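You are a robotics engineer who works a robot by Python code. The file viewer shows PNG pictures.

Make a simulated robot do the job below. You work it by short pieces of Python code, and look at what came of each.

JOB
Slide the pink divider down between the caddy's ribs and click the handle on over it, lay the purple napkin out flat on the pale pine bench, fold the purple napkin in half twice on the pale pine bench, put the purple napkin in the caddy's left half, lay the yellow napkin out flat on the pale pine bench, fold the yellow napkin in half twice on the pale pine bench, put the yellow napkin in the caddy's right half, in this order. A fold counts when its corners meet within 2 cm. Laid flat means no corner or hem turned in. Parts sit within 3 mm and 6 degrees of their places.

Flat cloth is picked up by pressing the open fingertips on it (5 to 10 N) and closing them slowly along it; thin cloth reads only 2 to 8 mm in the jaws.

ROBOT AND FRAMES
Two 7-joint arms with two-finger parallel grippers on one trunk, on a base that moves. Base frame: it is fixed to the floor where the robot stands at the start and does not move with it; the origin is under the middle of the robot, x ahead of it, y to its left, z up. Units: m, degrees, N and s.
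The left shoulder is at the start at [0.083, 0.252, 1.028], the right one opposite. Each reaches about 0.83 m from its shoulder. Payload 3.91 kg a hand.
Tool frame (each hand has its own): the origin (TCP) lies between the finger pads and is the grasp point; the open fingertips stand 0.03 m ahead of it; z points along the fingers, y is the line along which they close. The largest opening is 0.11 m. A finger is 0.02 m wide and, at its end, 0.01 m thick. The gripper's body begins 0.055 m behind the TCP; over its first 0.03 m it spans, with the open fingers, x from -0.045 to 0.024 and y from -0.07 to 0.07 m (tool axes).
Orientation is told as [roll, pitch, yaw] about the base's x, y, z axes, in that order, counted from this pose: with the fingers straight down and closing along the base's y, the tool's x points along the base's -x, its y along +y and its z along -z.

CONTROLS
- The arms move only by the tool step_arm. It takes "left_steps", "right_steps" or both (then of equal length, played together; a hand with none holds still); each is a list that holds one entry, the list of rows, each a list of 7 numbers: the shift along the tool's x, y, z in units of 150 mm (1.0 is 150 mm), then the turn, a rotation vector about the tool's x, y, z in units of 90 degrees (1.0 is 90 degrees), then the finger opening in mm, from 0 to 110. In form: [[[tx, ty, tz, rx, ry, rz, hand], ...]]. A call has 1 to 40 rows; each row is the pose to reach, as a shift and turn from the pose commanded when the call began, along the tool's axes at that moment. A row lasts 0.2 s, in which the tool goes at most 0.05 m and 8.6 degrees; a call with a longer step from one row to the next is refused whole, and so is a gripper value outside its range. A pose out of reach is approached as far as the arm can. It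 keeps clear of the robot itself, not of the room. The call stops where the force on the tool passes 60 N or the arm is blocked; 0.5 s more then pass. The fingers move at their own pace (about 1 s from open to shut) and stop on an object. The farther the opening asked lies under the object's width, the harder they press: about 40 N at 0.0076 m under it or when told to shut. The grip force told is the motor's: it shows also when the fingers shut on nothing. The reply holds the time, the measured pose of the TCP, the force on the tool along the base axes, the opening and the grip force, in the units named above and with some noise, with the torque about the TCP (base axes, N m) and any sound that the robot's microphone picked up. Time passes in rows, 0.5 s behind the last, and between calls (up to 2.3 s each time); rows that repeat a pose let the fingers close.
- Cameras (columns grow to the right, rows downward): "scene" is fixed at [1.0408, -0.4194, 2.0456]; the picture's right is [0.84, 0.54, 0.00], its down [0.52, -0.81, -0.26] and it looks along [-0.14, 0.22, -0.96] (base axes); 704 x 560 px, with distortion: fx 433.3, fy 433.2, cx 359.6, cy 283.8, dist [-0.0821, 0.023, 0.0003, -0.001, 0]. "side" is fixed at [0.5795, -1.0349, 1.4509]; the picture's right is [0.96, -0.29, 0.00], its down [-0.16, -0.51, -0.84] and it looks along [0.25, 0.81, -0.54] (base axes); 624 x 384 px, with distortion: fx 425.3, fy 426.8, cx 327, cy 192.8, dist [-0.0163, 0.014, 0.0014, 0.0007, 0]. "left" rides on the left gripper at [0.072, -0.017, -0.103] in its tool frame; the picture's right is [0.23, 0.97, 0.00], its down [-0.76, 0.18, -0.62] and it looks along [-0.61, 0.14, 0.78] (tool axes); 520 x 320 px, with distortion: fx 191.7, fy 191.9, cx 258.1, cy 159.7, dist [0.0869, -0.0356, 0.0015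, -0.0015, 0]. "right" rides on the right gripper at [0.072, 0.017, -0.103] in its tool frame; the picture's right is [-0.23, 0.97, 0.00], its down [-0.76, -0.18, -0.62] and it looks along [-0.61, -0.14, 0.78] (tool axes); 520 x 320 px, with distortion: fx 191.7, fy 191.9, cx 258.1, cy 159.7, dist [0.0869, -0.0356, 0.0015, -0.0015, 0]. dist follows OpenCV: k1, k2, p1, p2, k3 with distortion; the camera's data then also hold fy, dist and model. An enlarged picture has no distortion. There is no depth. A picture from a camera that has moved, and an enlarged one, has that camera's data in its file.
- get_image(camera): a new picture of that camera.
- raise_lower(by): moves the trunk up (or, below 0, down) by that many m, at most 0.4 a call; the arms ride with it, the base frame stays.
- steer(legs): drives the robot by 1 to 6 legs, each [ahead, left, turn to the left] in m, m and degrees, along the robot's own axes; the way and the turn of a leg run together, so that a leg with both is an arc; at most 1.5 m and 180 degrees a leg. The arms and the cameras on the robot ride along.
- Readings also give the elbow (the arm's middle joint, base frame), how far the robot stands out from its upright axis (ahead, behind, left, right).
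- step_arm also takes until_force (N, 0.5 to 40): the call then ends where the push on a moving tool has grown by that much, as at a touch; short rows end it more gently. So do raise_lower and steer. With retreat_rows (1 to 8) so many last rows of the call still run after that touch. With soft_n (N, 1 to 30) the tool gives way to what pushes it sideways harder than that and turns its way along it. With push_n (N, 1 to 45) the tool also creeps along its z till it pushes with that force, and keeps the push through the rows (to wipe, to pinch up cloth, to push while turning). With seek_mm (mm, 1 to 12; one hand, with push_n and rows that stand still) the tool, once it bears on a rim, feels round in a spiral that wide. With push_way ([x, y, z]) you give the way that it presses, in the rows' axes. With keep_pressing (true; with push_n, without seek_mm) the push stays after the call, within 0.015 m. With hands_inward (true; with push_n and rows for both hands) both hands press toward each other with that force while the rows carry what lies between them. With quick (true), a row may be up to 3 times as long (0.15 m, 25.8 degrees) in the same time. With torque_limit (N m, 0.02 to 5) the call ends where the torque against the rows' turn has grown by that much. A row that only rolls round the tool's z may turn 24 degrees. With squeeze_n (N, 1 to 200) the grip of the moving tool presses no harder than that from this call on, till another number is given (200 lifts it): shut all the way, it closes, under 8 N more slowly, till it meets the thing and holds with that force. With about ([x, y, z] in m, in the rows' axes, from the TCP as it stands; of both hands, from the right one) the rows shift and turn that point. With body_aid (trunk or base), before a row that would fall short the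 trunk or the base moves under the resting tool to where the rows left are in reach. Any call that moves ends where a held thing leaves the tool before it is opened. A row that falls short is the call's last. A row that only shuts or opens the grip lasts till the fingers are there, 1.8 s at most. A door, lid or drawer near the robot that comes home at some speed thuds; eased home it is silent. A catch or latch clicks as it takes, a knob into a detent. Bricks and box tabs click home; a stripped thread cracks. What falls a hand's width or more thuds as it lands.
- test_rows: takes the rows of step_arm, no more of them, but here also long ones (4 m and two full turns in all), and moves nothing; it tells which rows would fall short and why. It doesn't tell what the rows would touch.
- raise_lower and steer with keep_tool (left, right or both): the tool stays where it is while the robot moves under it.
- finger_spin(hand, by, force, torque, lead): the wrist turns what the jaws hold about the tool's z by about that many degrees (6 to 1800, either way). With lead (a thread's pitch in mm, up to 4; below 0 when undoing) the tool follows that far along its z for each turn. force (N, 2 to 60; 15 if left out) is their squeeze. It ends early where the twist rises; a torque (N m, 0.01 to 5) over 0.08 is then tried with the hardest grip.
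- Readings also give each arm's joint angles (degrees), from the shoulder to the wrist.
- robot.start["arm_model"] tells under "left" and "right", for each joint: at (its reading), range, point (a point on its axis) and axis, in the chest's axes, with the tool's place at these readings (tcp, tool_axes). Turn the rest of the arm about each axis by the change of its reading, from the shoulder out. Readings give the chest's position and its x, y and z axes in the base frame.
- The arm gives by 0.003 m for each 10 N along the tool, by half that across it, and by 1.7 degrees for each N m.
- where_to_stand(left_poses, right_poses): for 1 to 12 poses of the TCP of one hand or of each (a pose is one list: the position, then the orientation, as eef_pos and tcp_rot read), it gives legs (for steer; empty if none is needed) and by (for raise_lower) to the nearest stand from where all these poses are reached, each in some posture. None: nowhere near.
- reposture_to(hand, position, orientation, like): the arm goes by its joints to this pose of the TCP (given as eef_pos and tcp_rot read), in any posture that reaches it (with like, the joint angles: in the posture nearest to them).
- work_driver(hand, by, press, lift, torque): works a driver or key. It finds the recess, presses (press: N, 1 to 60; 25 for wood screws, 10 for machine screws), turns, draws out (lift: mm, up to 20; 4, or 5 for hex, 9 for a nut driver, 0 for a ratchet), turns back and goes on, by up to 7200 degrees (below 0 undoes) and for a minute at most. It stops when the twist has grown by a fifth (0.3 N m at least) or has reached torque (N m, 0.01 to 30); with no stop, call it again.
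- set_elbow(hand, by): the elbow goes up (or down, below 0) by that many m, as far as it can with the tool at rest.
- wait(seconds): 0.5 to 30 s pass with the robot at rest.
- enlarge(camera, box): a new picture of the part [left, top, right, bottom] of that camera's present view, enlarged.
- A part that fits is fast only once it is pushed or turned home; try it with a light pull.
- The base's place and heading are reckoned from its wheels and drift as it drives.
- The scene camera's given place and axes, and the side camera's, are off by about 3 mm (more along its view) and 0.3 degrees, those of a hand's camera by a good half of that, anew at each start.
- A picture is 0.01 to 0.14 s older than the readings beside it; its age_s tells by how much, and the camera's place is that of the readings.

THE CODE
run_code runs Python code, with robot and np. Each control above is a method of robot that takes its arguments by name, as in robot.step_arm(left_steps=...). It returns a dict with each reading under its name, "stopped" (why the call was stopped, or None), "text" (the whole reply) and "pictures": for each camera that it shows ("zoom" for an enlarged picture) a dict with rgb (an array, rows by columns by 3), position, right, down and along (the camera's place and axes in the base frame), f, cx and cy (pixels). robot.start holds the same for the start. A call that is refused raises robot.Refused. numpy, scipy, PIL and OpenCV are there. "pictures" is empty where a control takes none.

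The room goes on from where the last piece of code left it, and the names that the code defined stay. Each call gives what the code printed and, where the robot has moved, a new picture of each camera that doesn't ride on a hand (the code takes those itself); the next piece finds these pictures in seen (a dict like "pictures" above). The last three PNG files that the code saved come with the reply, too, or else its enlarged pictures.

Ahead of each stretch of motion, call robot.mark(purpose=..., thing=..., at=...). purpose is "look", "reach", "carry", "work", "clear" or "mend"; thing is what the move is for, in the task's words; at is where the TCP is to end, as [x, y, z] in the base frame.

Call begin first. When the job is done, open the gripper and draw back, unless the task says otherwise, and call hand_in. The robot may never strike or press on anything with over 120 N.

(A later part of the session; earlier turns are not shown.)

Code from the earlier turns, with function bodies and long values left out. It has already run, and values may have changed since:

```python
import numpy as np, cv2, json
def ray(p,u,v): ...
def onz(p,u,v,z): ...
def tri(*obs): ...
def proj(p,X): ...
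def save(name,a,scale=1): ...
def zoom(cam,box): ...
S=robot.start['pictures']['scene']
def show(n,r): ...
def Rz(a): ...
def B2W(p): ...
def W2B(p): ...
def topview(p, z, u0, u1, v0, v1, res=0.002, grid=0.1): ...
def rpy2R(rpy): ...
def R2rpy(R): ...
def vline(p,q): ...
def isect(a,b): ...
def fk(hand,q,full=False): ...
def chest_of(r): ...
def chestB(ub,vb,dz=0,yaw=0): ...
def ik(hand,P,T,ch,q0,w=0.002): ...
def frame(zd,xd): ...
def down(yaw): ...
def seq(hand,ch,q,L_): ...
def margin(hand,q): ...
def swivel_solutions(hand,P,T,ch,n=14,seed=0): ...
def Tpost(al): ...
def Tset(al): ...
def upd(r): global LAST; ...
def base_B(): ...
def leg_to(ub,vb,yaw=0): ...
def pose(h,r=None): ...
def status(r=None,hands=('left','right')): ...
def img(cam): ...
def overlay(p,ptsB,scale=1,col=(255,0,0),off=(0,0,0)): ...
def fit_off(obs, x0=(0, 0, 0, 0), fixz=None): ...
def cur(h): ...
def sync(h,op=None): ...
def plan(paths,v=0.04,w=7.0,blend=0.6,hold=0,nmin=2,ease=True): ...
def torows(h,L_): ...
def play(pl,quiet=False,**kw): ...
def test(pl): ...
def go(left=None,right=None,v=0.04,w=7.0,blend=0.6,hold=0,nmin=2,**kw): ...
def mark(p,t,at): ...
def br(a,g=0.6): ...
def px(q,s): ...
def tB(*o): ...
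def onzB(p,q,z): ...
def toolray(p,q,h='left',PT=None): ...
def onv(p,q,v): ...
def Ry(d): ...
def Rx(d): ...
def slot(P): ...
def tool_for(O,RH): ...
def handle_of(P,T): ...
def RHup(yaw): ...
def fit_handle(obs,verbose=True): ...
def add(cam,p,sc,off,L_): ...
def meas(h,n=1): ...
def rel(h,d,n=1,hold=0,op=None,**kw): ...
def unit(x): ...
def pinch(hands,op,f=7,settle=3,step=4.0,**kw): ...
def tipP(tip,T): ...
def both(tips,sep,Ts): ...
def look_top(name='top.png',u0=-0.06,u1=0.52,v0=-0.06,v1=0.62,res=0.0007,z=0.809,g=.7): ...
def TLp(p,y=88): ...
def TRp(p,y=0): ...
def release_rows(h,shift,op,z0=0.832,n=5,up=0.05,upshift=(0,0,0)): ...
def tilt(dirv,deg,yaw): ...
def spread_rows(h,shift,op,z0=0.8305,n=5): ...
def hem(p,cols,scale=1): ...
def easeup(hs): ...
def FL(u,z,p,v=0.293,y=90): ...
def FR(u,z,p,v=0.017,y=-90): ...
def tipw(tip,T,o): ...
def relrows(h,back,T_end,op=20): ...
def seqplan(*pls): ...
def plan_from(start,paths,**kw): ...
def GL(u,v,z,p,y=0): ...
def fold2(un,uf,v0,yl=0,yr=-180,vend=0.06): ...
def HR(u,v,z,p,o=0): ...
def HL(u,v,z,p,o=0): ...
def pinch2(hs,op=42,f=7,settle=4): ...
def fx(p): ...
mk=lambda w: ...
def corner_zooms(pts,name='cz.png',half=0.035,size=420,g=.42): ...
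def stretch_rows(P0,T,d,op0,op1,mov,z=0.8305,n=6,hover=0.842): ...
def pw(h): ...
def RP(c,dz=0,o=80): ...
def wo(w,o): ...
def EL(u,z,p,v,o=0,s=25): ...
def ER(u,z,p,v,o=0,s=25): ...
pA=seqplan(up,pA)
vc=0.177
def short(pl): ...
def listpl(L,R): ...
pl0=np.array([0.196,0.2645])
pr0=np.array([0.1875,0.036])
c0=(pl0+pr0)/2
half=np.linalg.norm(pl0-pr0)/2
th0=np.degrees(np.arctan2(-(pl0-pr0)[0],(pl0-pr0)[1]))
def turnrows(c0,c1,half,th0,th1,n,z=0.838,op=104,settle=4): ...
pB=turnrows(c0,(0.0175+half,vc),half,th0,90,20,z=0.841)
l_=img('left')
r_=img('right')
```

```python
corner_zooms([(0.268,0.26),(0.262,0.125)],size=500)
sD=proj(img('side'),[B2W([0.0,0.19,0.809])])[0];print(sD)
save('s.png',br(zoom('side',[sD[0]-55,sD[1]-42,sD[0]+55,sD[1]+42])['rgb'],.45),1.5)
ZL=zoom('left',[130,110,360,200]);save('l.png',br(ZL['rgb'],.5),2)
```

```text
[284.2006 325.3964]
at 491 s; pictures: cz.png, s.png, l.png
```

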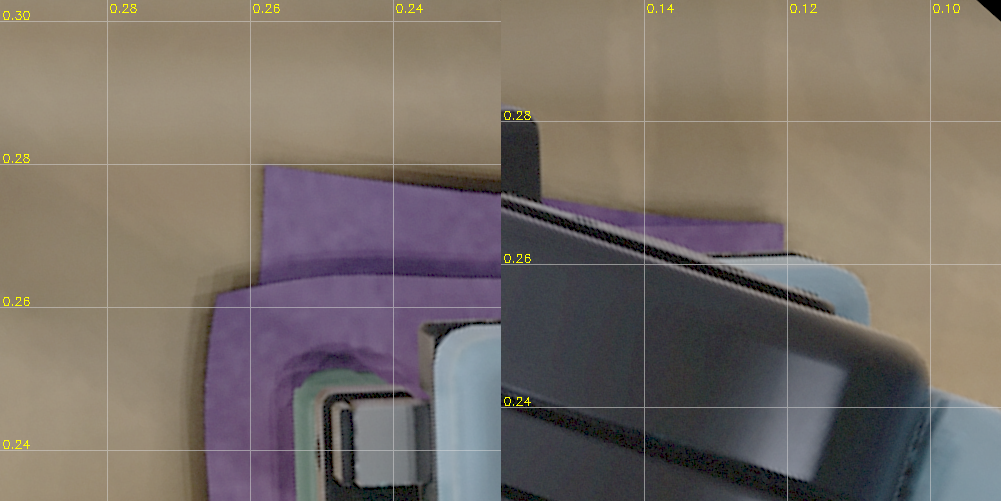

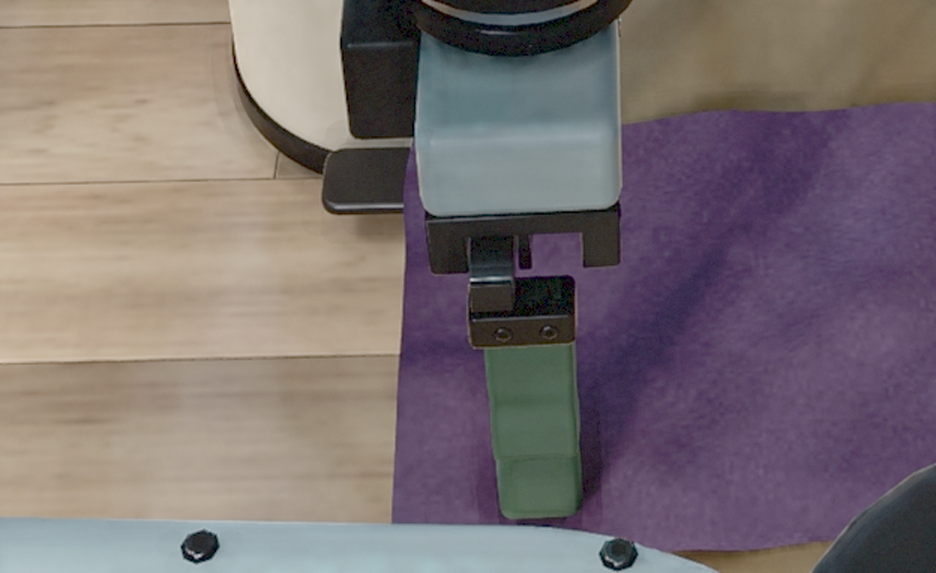

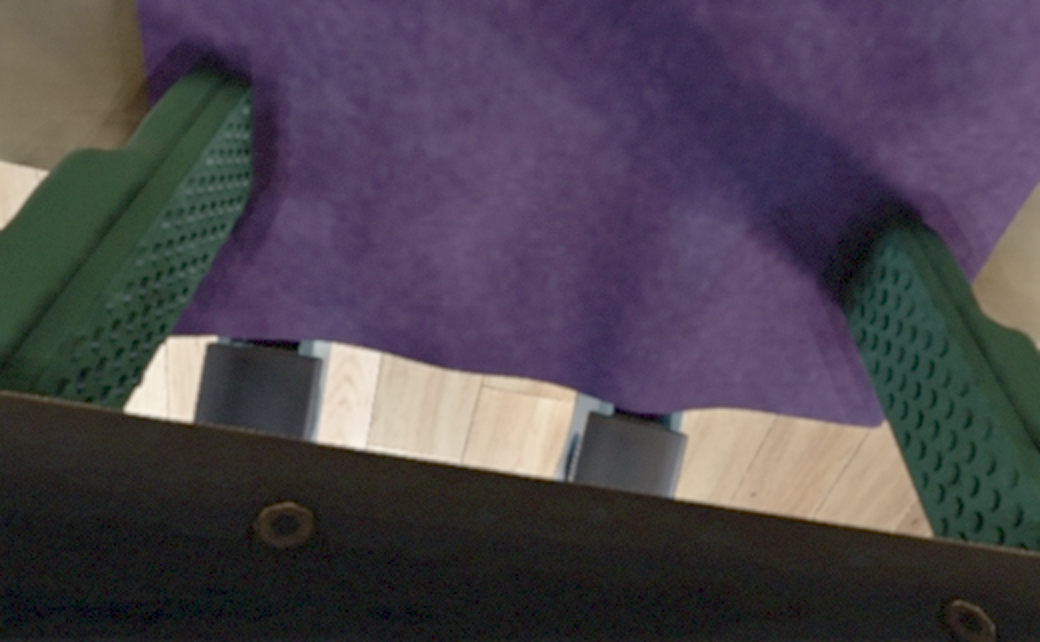

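```python
ZS=zoom('side',[sD[0]-55,sD[1]-42,sD[0]+55,sD[1]+42]);ZS=fx(ZS)
print('side cam',W2B(ZS['position']))
for z in (0.785,0.795,0.805):
    print(z,'side',[np.round(onzB(ZS,px(q,1.5),z)[:2],4) for q in ((412,150),(403,200),(400,350),(393,520))])
    print(z,'left',[np.round(onzB(ZL,px(q,2),z)[:2],4) for q in ((175,333),(350,340),(520,377),(640,413),(760,408),(882,425))])
print('edge',[np.round(onzB(ZL,px(q,2),0.801)[:2],4) for q in ((0,160),(45,170))])
```

```text
side cam [ 0.0742 -0.3648  1.4449]
0.785 side [array([-0.0186,  0.2467]), array([-0.0197,  0.2273]), array([-0.016 ,  0.1734]), array([-0.0131,  0.1188])]
0.785 left [array([-0.0419,  0.2511]), array([-0.0341,  0.2152]), array([-0.0348,  0.1781]), array([-0.0381,  0.1493]), array([-0.0295,  0.1236]), array([-0.0271,  0.0946])]
0.795 side [array([-0.0172,  0.2374]), array([-0.0183,  0.2184]), array([-0.0146,  0.1652]), array([-0.0118,  0.1115])]
0.795 left [array([-0.0329,  0.2476]), array([-0.0256,  0.2142]), array([-0.0262,  0.1795]), array([-0.0293,  0.1527]), array([-0.0213,  0.1288]), array([-0.0191,  0.1017])]
0.805 side [array([-0.0158,  0.2281]), array([-0.0168,  0.2094]), array([-0.0132,  0.1571]), array([-0.0105,  0.1042])]
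0.805 left [array([-0.0239,  0.2441]), array([-0.0171,  0.2131]), array([-0.0177,  0.1809]), array([-0.0206,  0.1561]), array([-0.0131,  0.1339]), array([-0.0111,  0.1087])]
edge [array([0.0022, 0.2728]), array([0.0023, 0.2658])]
at 491 s; pictures: 836_zoom.png
```

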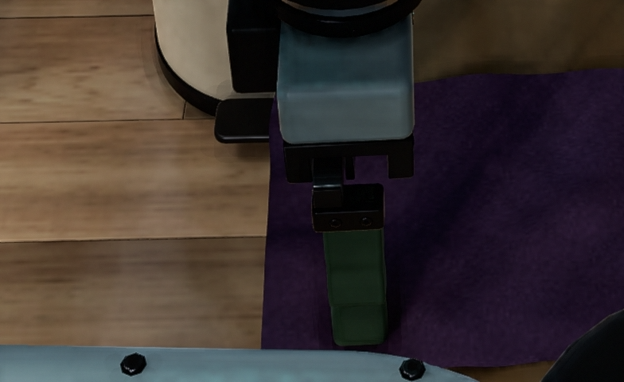

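```python
PL0,TL0,_=cur('left');PR0,TR0,_=cur('right')
mark('work','purple napkin',PL0+[-0.014,0,0])
L=[(PL0+np.array([-0.0145,0,0])*s,Rz(np.radians(2.5*s))@TL0,104) for s in (0.3,0.7,1,1)]
R=[(PR0+np.array([-0.014,0,0])*s,Rz(np.radians(2.5*s))@TR0,104) for s in (0.3,0.7,1,1)]
r=play({'left':L,'right':R},push_n=7)
PL0,TL0,_=cur('left');PR0,TR0,_=cur('right')
TN=tilt([-1,0,0],5,-90)
mark('mend','purple napkin corner',[0.26,0.236,0.832])
up={'left':[(PL0+[0,0,dz],TL0,104) for dz in (0.007,0.018)],'right':[(PR0+[0,0,dz],TR0,104) for dz in (0.007,0.018)]}
p2=plan_from(up,{'left':[(PL0+[0.005,0.01,0.035],down(175),80),(PL0+[0.01,0.02,0.04],down(170),70)],'right':[(np.array([0.245,0.20,0.866]),down(-45),40),tipw([0.256,0.232,0.83],TN,16)]},w=8)
pl=seqplan(up,p2);print(short(pl));r=play(pl)
ZR=zoom('right',[190,60,330,150]);save('r.png',br(ZR['rgb'],.5),2)
r_=img('right');save('rt.png',br(topview(r_,0.804,0.21,0.30,0.17,0.28,0.00015,0.01),.55))
ZL=zoom('left',[130,70,360,200]);save('l.png',br(ZL['rgb'],.5),2)
```

```text
left [0.0053 0.1801 0.832 ] [  -0.1    0.2 -175.8] F [1.9 0.3 5.8] M [ 0.07 -0.06 -0.05] open 0.1045 grip 0.0 q [119.  11. -86. 130. -92.  96. 122.] elb [0.12 0.46 0.99]
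right [0.2321 0.1781 0.8321] [ 0.1 -0.1  4.5] F [ 2.3 -0.8  7.2] M [ 0.1  -0.05 -0.03] open 0.104 grip 0.1 q [ 124.   11.  -90.   86.  -90.   90. -110.] elb [ 0.12 -0.11  1.02]
stopped None base [-0.293  0.177 -0.163] chest [-0.226  0.174  1.032] t 492.3
["left joints allow a turn about the tool's z of: [290.0, -50.0]", "right joints allow a turn about the tool's z of: [280.0, -60.0]"]
OK
left [0.0146 0.1988 0.8689] [  0.2  -0.5 170.3] F [-0.3  0.5  0.4] M [-0.   -0.02 -0.02] open 0.0704 grip 0.0 q [121.  15. -80. 131. -86.  99. 106.] elb [0.12 0.49 1.01]
right [0.2593 0.2323 0.8558] [ -5.   -0.1 -89.9] F [-1.  -0.3 -0.3] M [ 0.01 -0.02  0.01] open 0.0158 grip 0.0 q [126.  -2. -88.  64. -85.  95. -24.] elb [ 0.12 -0.04  1.03]
stopped None base [-0.293  0.178 -0.163] chest [-0.226  0.174  1.032] t 496.1
["left joints allow a turn about the tool's z of: [270.0, -70.0]", "right joints allow a turn about the tool's z of: [200.0, -140.0]"]
at 496 s; pictures: scene, side, r.png, rt.png, l.png
```

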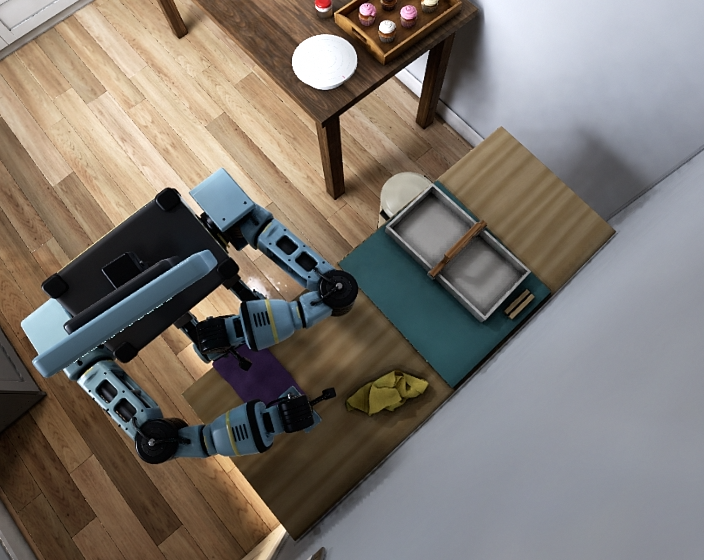

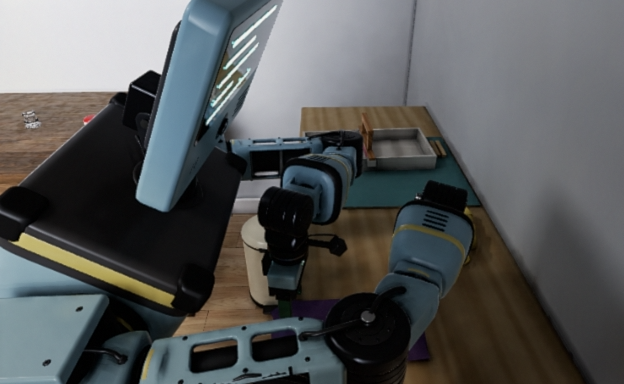

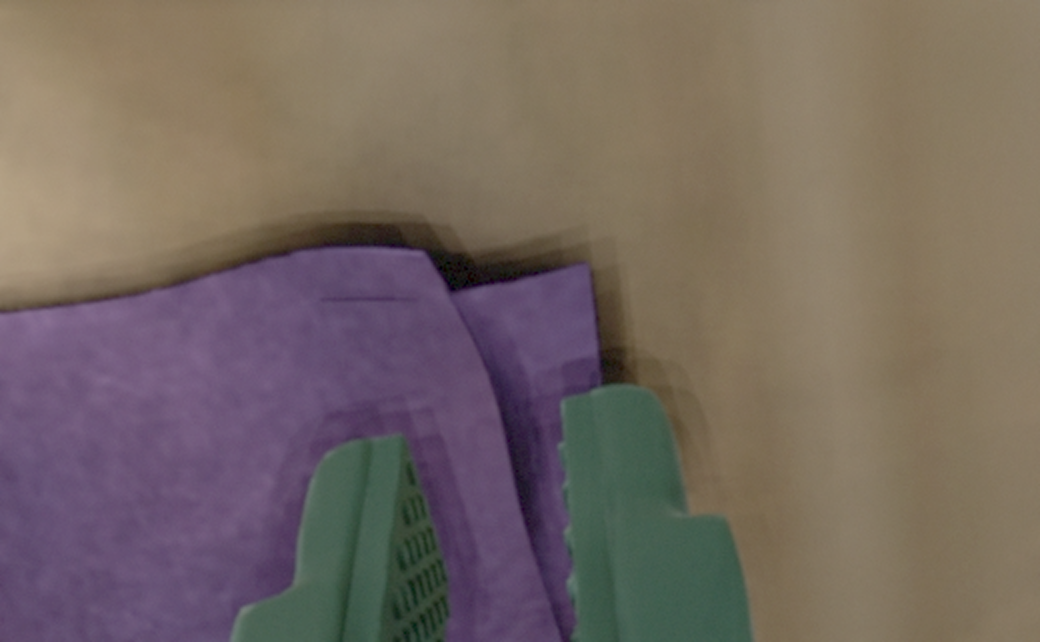

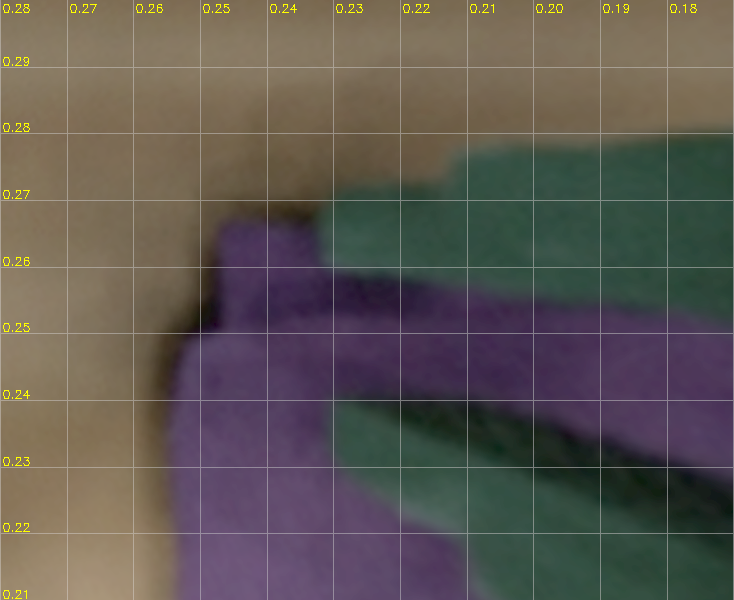

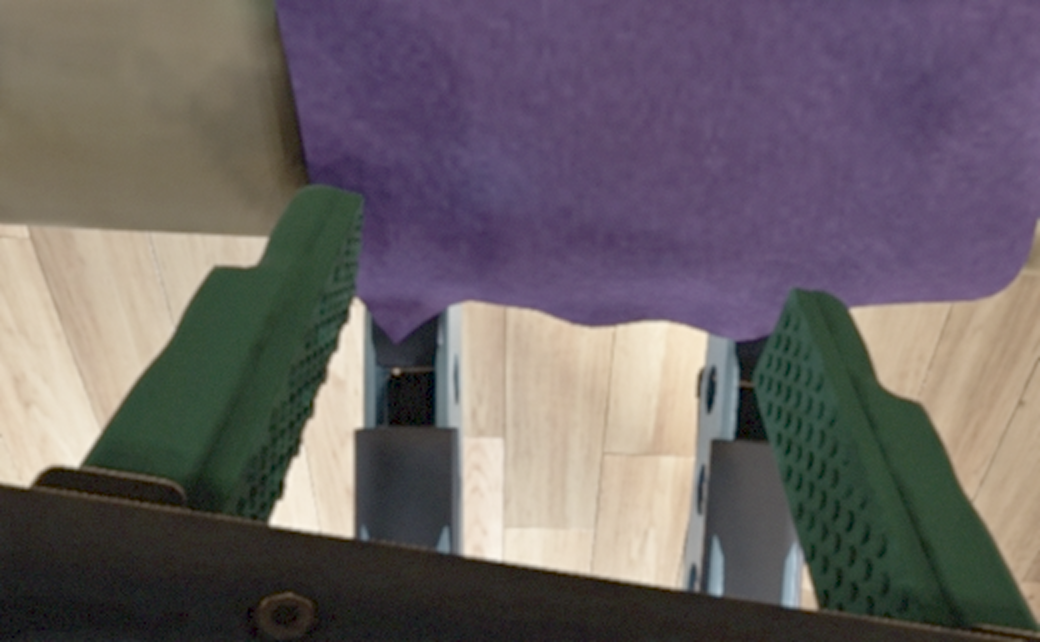

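```python
go(right=[tipw([0.2597,0.2365,0.815],TN,17),tipw([0.2597,0.2365,0.8095],TN,17)],v=0.01)
P0=cur('right')[0]
rows=[(P0,TN,17)]*4+[(P0+[(17-o)/2000,0,0],TN,o) for o in (13,9,5)]+[(P0+[0.006,0,0],TN,5)]
r=play({'right':rows},push_n=4,push_way=pw('right'))
ZR=zoom('right',[190,60,330,150]);save('r.png',br(ZR['rgb'],.5),2)
r_=img('right');save('rt.png',br(topview(r_,0.804,0.21,0.30,0.17,0.28,0.00015,0.01),.55))
ZL=zoom('left',[130,70,360,200]);save('l.png',br(ZL['rgb'],.5),2)
```

```text
right [0.2643 0.2369 0.8333] [ -5.2   0.2 -90. ] F [-0.  -0.7 -0.5] M [-0.01 -0.   -0.03] open 0.017 grip 0.2 q [124.  -3. -89.  62. -86.  93. -25.] elb [ 0.12 -0.03  1.02]
stopped None base [-0.293  0.177 -0.163] chest [-0.226  0.174  1.032] t 497.4
["right joints allow a turn about the tool's z of: [200.0, -140.0]"]
right [0.2687 0.2369 0.8307] [ -5.3  -0.3 -90. ] F [-0.4  0.4  2.7] M [-0.02  0.05  0.02] open 0.0041 grip 0.0 q [124.  -4. -89.  59. -86.  93. -27.] elb [ 0.12 -0.02  1.02]
stopped None base [-0.293  0.177 -0.163] chest [-0.226  0.174  1.032] t 499.5
["right joints allow a turn about the tool's z of: [200.0, -140.0]"]
at 500 s; pictures: scene, side, r.png, rt.png, l.png
```

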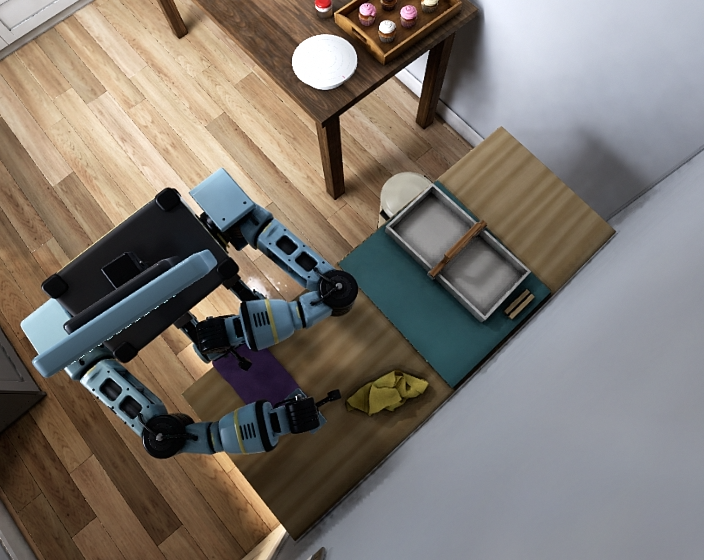

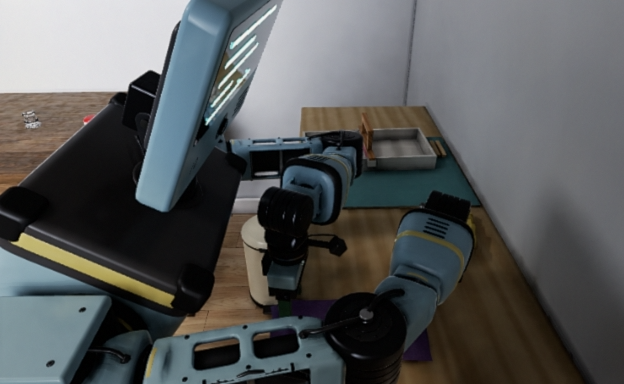

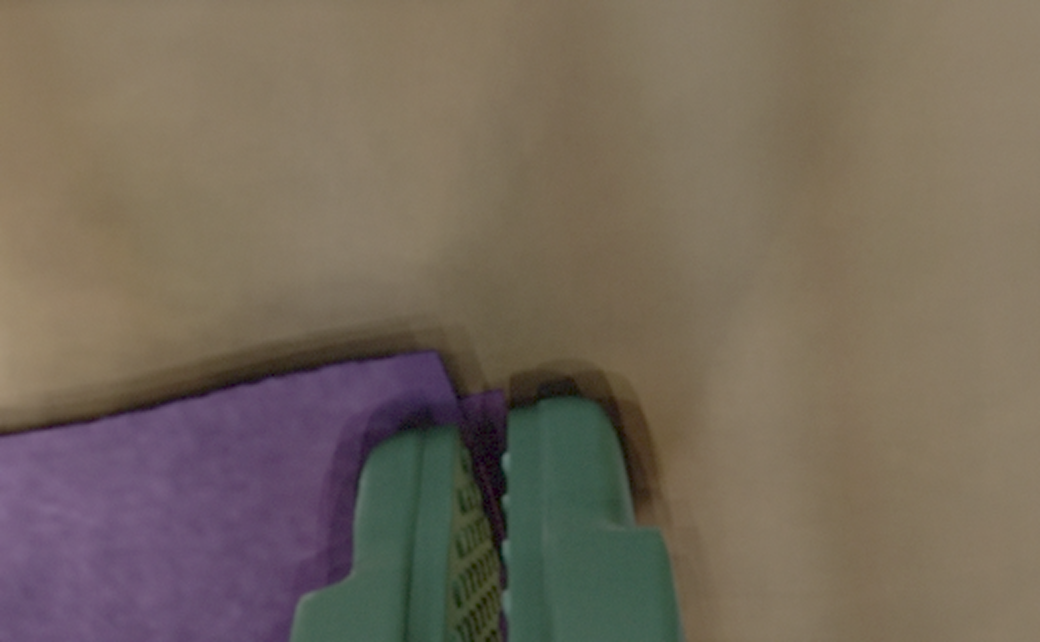

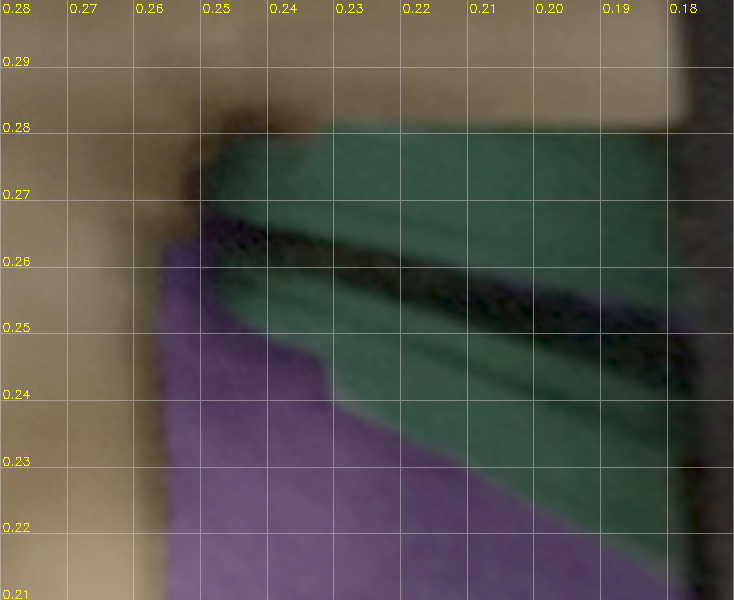

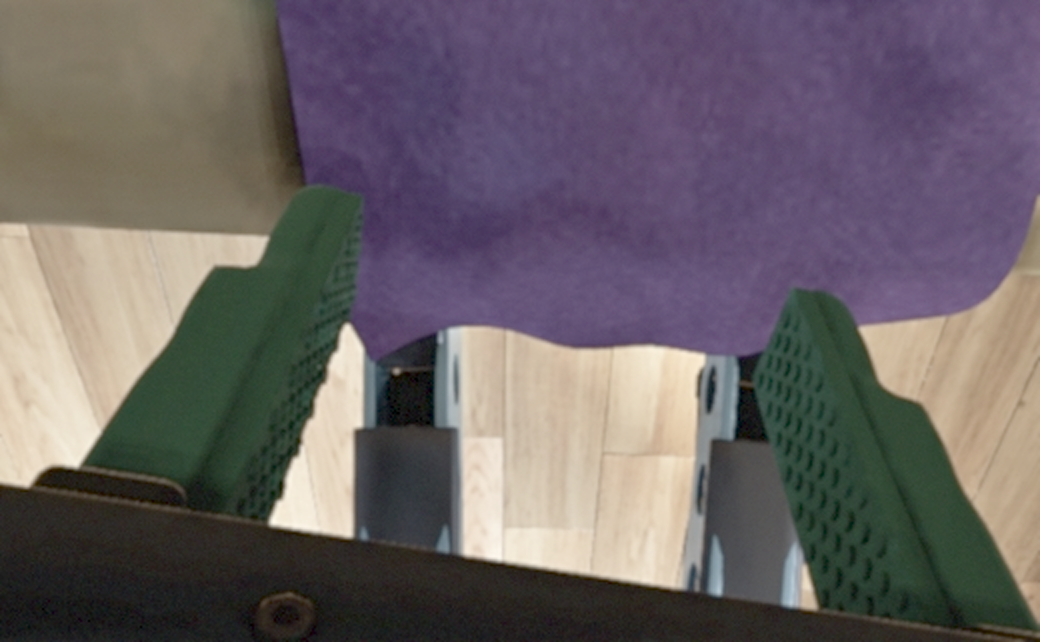

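```python
D=0.215;vc=0.180;S_=35
P0=cur('right')[0];PL0,TL0,oL=cur('left')
mark('reach','purple napkin',EL(-0.035,0.875,-55,vc+0.065,s=S_)[0])
up={'right':[(P0+[0,0,0.006],TN,5),(P0+[0,0,0.018],TN,12)],'left':[(PL0+[0,0,0.001],TL0,oL),(PL0+[0,0.002,0.004],TL0,oL)]}
p2=plan_from(up,{'left':[(np.array([0.06,0.27,0.895]),down(130),64),(np.array([0.12,0.29,0.905]),Ry(-20)@Rx(-20)@down(95),64),EL(-0.035+D,0.875,-55,vc+0.065,64,S_)],
 'right':[(np.array([0.255,0.17,0.89]),down(-90),40),(np.array([0.21,0.09,0.905]),Ry(-20)@Rx(20)@down(-90),64),ER(-0.035+D,0.875,-55,vc-0.065,64,S_)]},w=8)
pl=seqplan(up,p2);print(len(pl['left']),short(pl))
```

```text
20 left hand: row 17, 18, 19, 20 (row 17: joint 4 at its end ; short by 0.003 m and 4.0 degrees
at 500 s; pictures: scene, side
```

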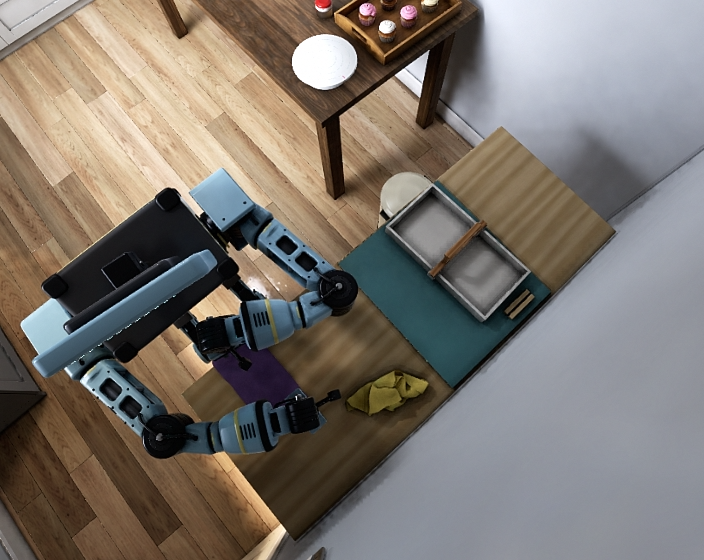

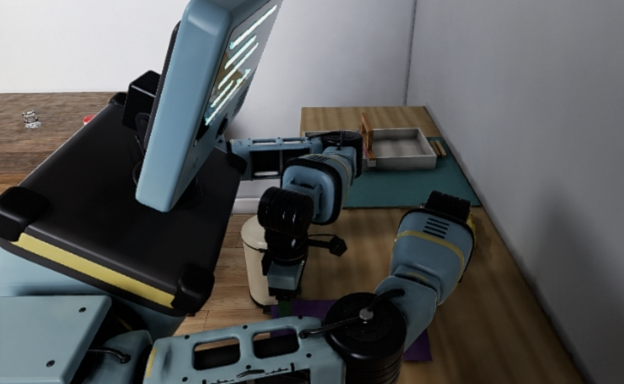

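```python
for D in (0.215,0.225):
  p2=plan_from(up,{'left':[(np.array([0.06,0.27,0.895]),down(130),64),(np.array([0.12,0.29,0.905]),Ry(-20)@Rx(-20)@down(95),64),EL(-0.03+D,0.862,-48,vc+0.062,64,S_)],
   'right':[(np.array([0.255,0.17,0.89]),down(-90),40),(np.array([0.21,0.09,0.905]),Ry(-20)@Rx(20)@down(-90),64),ER(-0.03+D,0.862,-48,vc-0.062,64,S_)]},w=8)
  pl=seqplan(up,p2)
  ws=[(-0.03,0.83,-55),(-0.025,0.812,-60),(-0.006,0.803,-60),(-0.012,0.86,-42),(-0.025,0.93,-15),(0.015,0.93,0),(0.08,0.875,15),(0.135,0.815,22),(0.14,0.815,22),(0.15,0.84,15)]
  ex={'left':[EL(u+D,z,p_,vc+0.058,0,S_) for u,z,p_ in ws],'right':[ER(u+D,z,p_,vc-0.058,0,S_) for u,z,p_ in ws]}
  print(D,len(pl['left']),short(seqplan(pl,ex)))
```

```text
0.215 20 OK
0.225 20 left hand: row 29 (row 29: the arm is stretched; short by 0.005 m and 0.0 degrees | right hand: row 29 (row 29: the arm is stretched; short by 0.006 m and 0.0 degrees
at 500 s; pictures: scene, side
```

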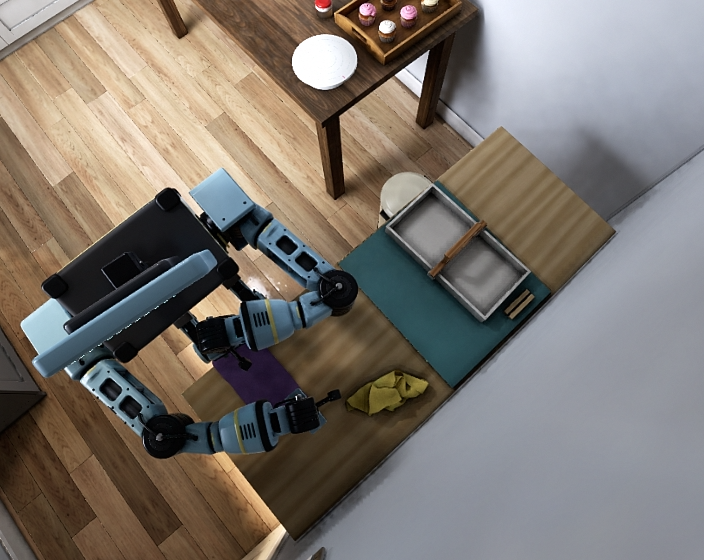

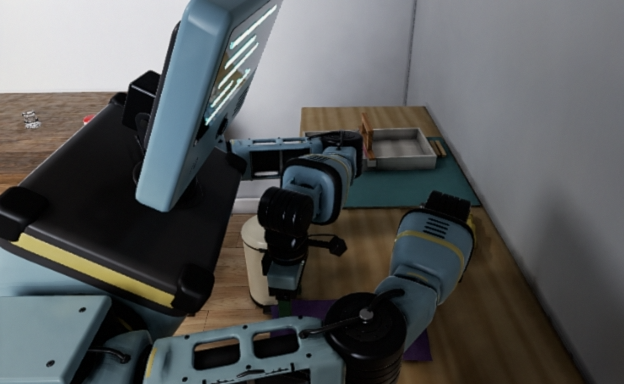

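```python
s0=img('scene')
print('start',W2B([0,0,0]))
for q in ((45,395),(5,305),(0,430),(330,195),(175,35)):
    print(q,[np.round(onzB(s0,q,z)[:2],3) for z in (0,0.85)])
print([l for l in r['text'].split('\n') if l.startswith(('stands','robot x','trunk'))])
```

```text
start [-0.7697  0.4837  0.    ]
(45, 395) [array([-0.655, -0.747]), array([-0.239, -0.285])]
(5, 305) [array([-1.18 , -0.679]), array([-0.546, -0.245])]
(0, 430) [array([-0.662, -1.003]), array([-0.243, -0.435])]
(330, 195) [array([-0.532,  0.939]), array([-0.167,  0.7  ])]
(175, 35) [array([-1.988,  0.939]), array([-1.018,  0.7  ])]
['trunk travel left (down, up): [-0.283, 0.231]', 'robot x, y, heading: [0.3748, -0.4246, -16.0]', 'stands out: [0.632, 0.318, 0.381, 0.311]']
at 500 s; pictures: none, as the robot has not moved
```

```python
D=0.215
p2=plan_from(up,{'left':[(np.array([0.06,0.27,0.895]),down(130),64),(np.array([0.12,0.29,0.905]),Ry(-20)@Rx(-20)@down(95),64),EL(-0.03+D,0.862,-48,vc+0.062,64,S_)],
   'right':[(np.array([0.255,0.17,0.89]),down(-90),40),(np.array([0.21,0.09,0.905]),Ry(-20)@Rx(20)@down(-90),64),ER(-0.03+D,0.862,-48,vc-0.062,64,S_)]},w=8)
r=play(seqplan(up,p2))
b=base_B();r=upd(robot.steer(legs=[leg_to(b[0]-D,0.180,0)]));sync('left');sync('right');status()
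l_=img('left');r_=img('right')
save('l.png',br(l_['rgb'],.55),2);save('r.png',br(r_['rgb'],.55),2)
p=look_top(name='top.png',u0=-0.08,u1=0.32,v0=0.04,v1=0.34,res=0.0004)
```

```text
right [0.1658 0.1    0.8761] [ 53.8  22.5 -62.6] F [-0.4 -0.1 -0.6] M [-0.01 -0.    0.03] open 0.064 grip 0.1 q [ 108.   50.  -83.  141. -146.   58.   -4.] elb [ 0.01 -0.32  0.96]
left [0.1636 0.26   0.8754] [-53.3  22.8  63.2] F [-0.2 -0.2  0.4] M [ 0.01 -0.02  0.  ] open 0.0643 grip 0.1 q [ 103.   52.  -78.  142. -145.   58.   -8.] elb [0.01 0.67 0.95]
stopped None base [-0.293  0.177 -0.163] chest [-0.226  0.175  1.037] t 504.0
["left joints allow a turn about the tool's z of: [200.0, -250.0]", "right joints allow a turn about the tool's z of: [250.0, -210.0]"]
left [-0.0498  0.2621  0.874 ] [-53.4  22.7  62.9] F [-0.6  0.  -0.5] M [-0.03 -0.02 -0.04] open 0.0643 grip 0.1 q [ 103.   52.  -78.  142. -145.   58.   -8.] elb [-0.21  0.67  0.95]
right [-0.0496  0.1037  0.8782] [ 53.9  22.6 -62.7] F [-0.2 -0.3  0.6] M [-0.02 -0.02  0.02] open 0.064 grip 0.1 q [ 108.   50.  -83.  141. -146.   58.   -5.] elb [-0.2  -0.31  0.96]
stopped None base [-0.512  0.179  0.037] chest [-0.442  0.179  1.036] t 505.9
at 506 s; pictures: scene, side, l.png, r.png, top.png
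```

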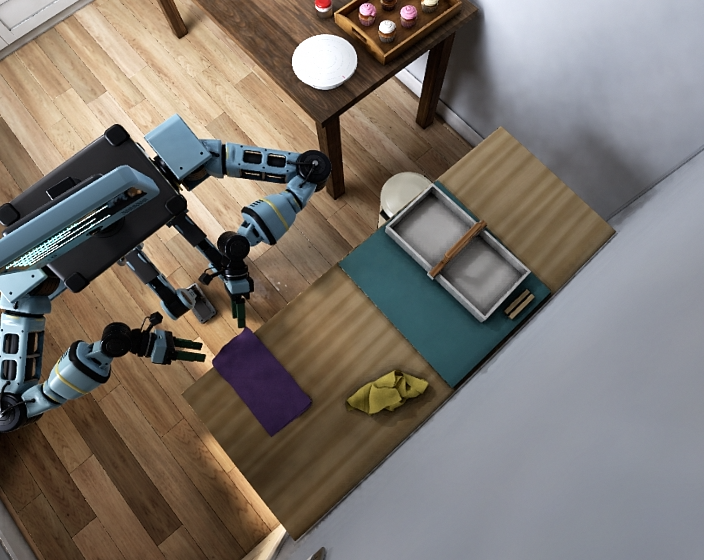

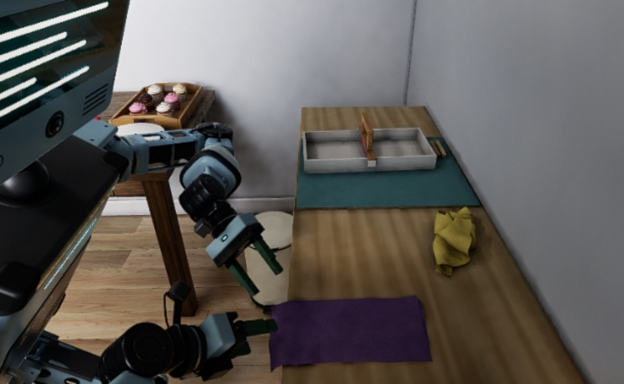

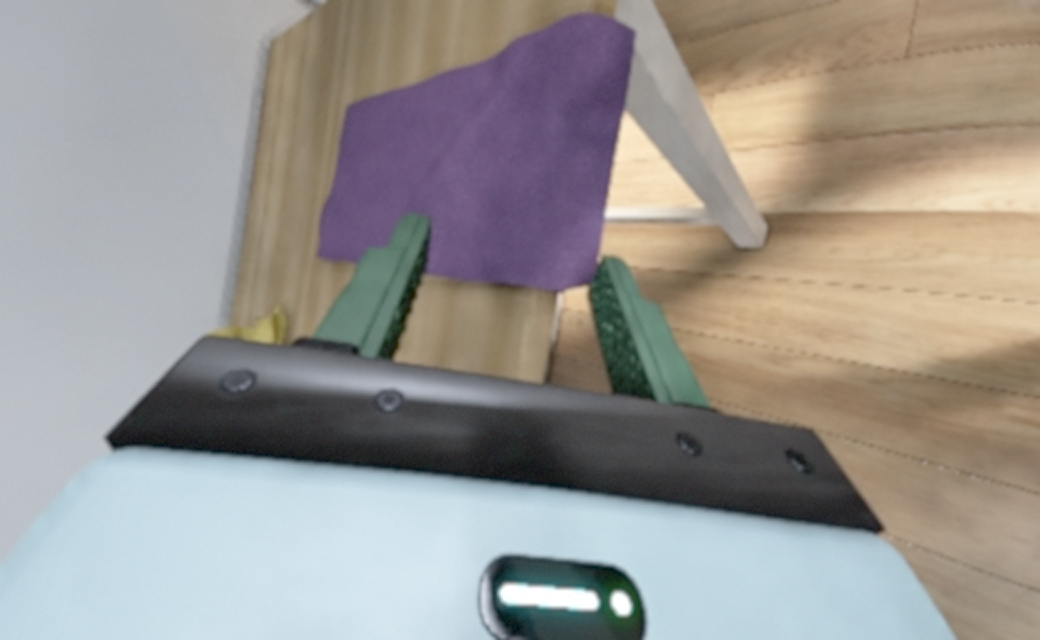

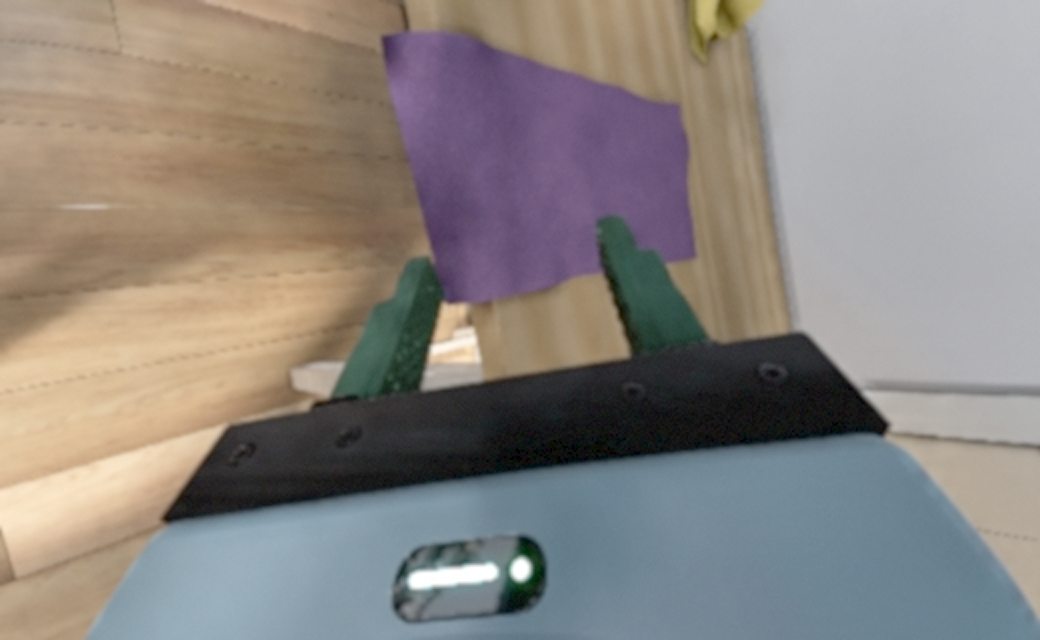

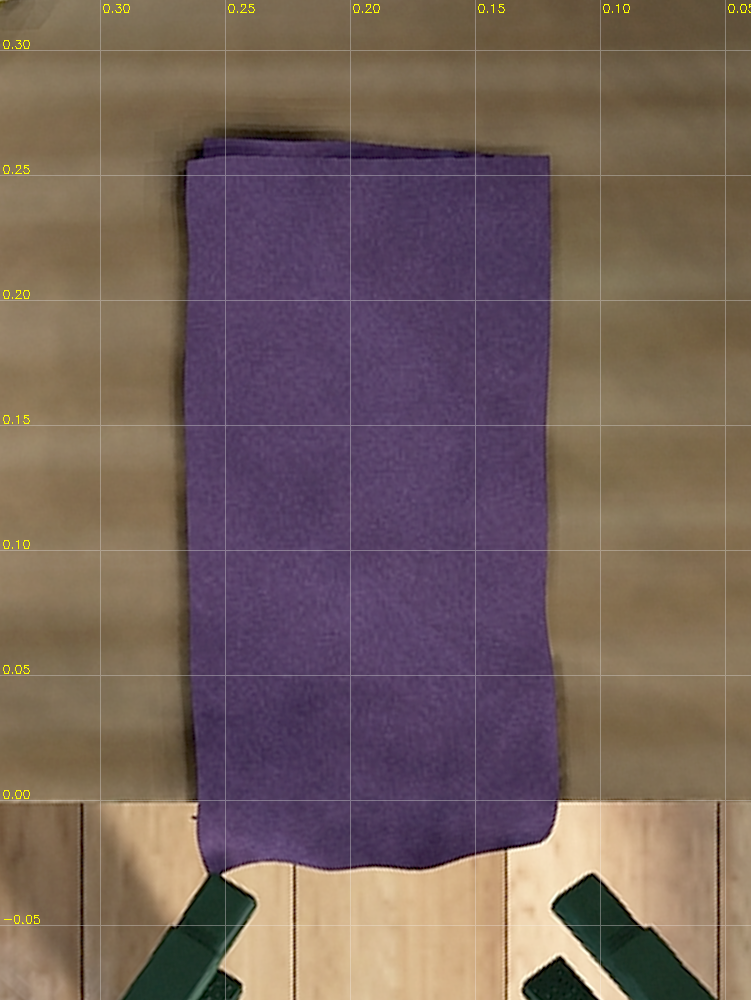

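```python
ZS=zoom('side',[255,290,315,380]);save('s.png',br(ZS['rgb'],.45),2)
ZL=zoom('left',[250,100,330,165]);ZR=zoom('right',[170,0,260,60]);ZR2=zoom('right',[190,110,270,175]);ZL2=zoom('left',[265,0,345,55])
def hs(*ims):
    h=min(i.shape[0] for i in ims);return np.hstack([br(i,.5)[:h] for i in ims])
a=hs(ZL['rgb'],ZR['rgb']);b_=hs(ZL2['rgb'],ZR2['rgb']);w=min(a.shape[1],b_.shape[1])
save('c.png',np.vstack([a[:,:w],b_[:,:w]]),1)
corner_zooms([(-0.012,0.255),(-0.012,0.125)],size=500)
```

```text
at 506 s; pictures: s.png, c.png, cz.png
```

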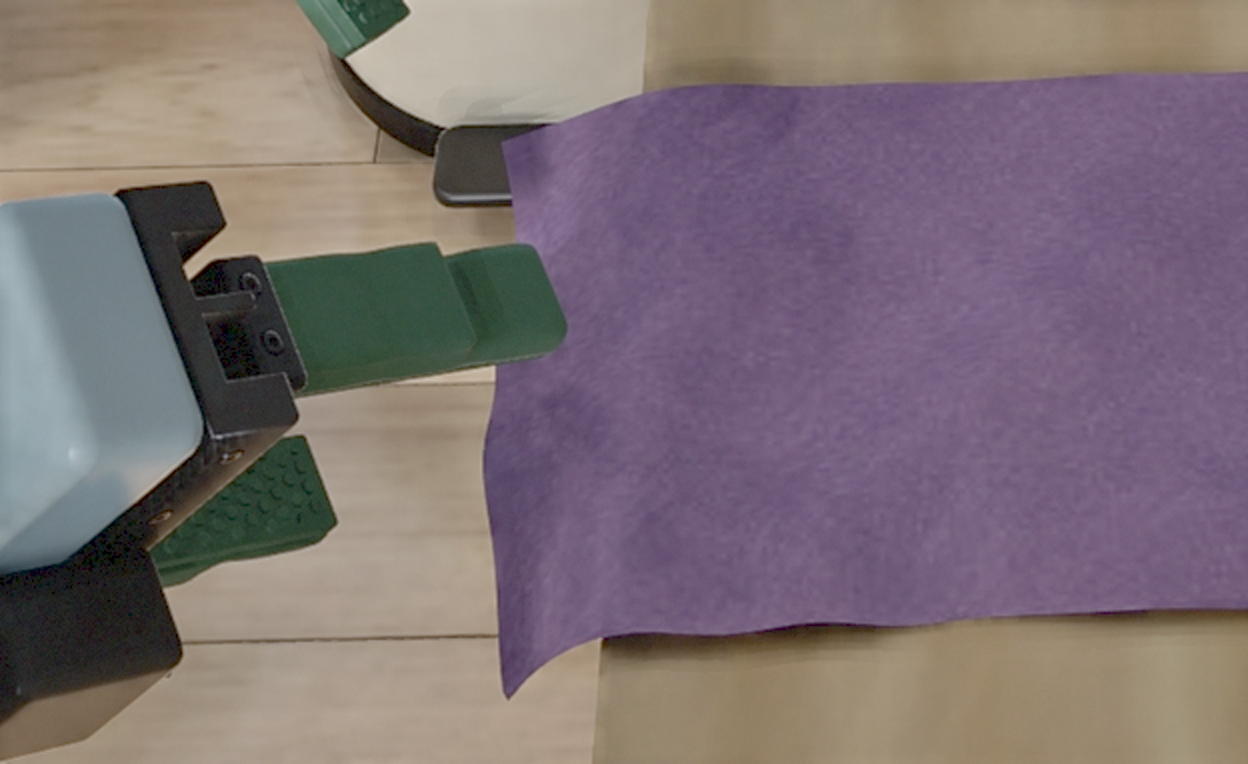

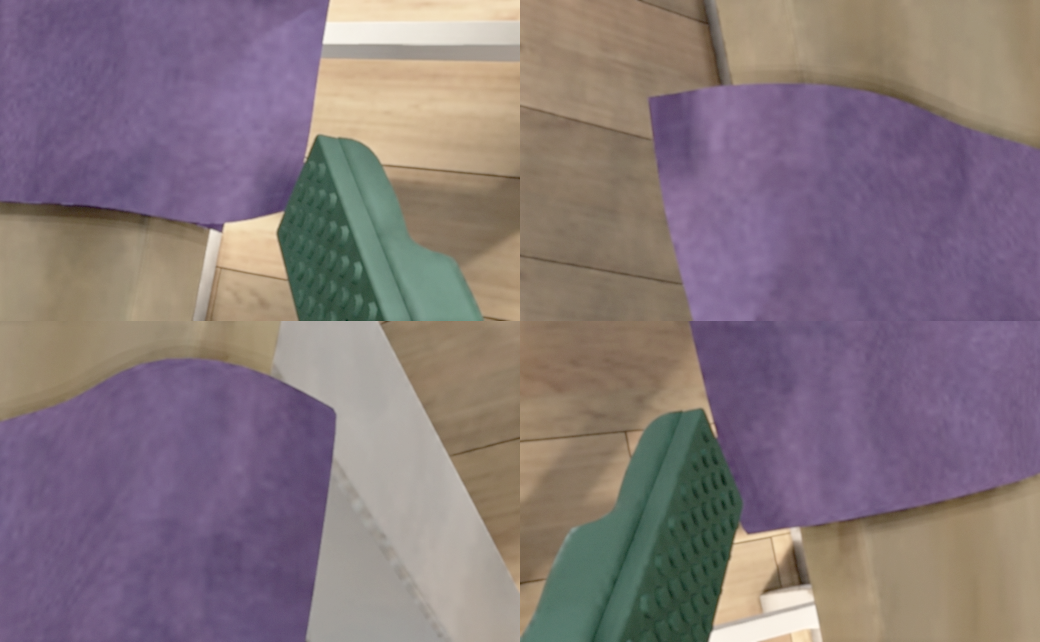

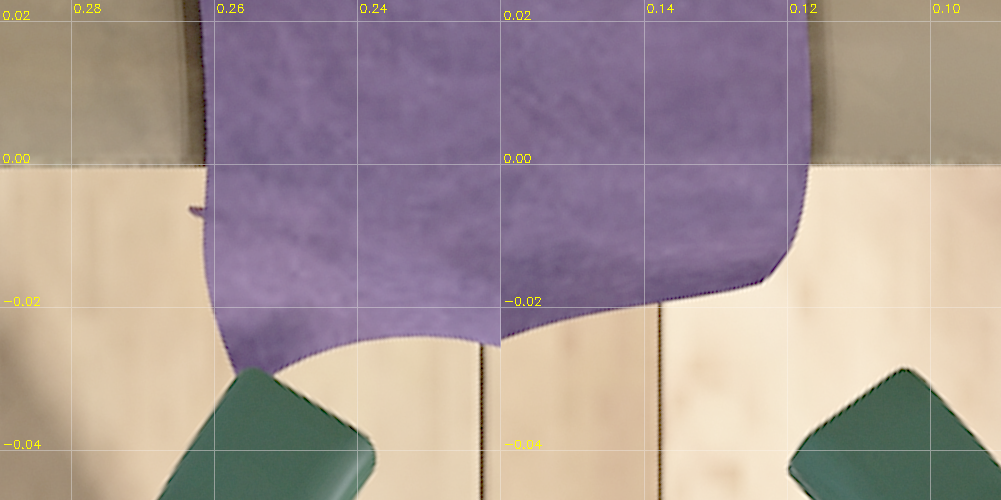

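```python
c=proj(S,[B2W([-0.012,0.19,0.809])])[0];ZSc=zoom('scene',[c[0]-35,c[1]-30,c[0]+35,c[1]+30]);save('c.png',br(ZSc['rgb'],.45),1.5)
print('fold corner hand cams',tB((ZL2,335,91),(ZR2,228,213)))
qS=proj(ZSc,[B2W([-0.0165,0.1235,0.809]),B2W([-0.006,0.2635,0.809]),B2W([-0.031,0.256,0.809])]);print(qS)
print('fold corner fixed',tB((ZS,*px((508,698),2)),(ZSc,*qS[0])))
print('C fixed',tB((ZS,*px((503,141),2)),(ZSc,*qS[2])))
print('C',tB((fx(ZS),*px((503,141),2)),(ZR,130,97)))
print('B',tB((ZL,222,230),(fx(ZSc),*qS[1])))
print('edge L',[np.round(onzB(ZL,q,0.801)[:2],4) for q in ((209,232),(196,318))],'R',[np.round(onzB(ZR2,q,0.801)[:2],4) for q in ((279,210),(300,320))],[np.round(onzB(ZR,q,0.801)[:2],4) for q in ((213,84),(194,2))])
print('far fold corner',tB((l_,*px((348,106),2)),(r_,*px((696,258),2))))
```

```text
fold corner hand cams (array([-0.0168,  0.1075,  0.7782]), [0.1, 0.1])
[[174.7362 415.5233]
 [557.316  139.3577]
 [489.1885  95.8301]]
fold corner fixed (array([-0.0232,  0.1164,  0.7746]), [3.3, 3.3])
C fixed (array([-0.0345,  0.2543,  0.791 ]), [2.0, 2.0])
C (array([-0.0282,  0.2455,  0.7862]), [3.0, 3.0])
B (array([-0.0082,  0.2519,  0.7815]), [1.1, 1.1])
edge L [array([-0.0178,  0.2547]), array([-0.0189,  0.2733])] R [array([-0.0176,  0.1057]), array([-0.0179,  0.0814])] [array([-0.0175,  0.245 ]), array([-0.018 ,  0.2597])]
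far fold corner (array([0.2672, 0.111 , 0.7959]), [1.6, 1.6])
at 506 s; pictures: c.png
```

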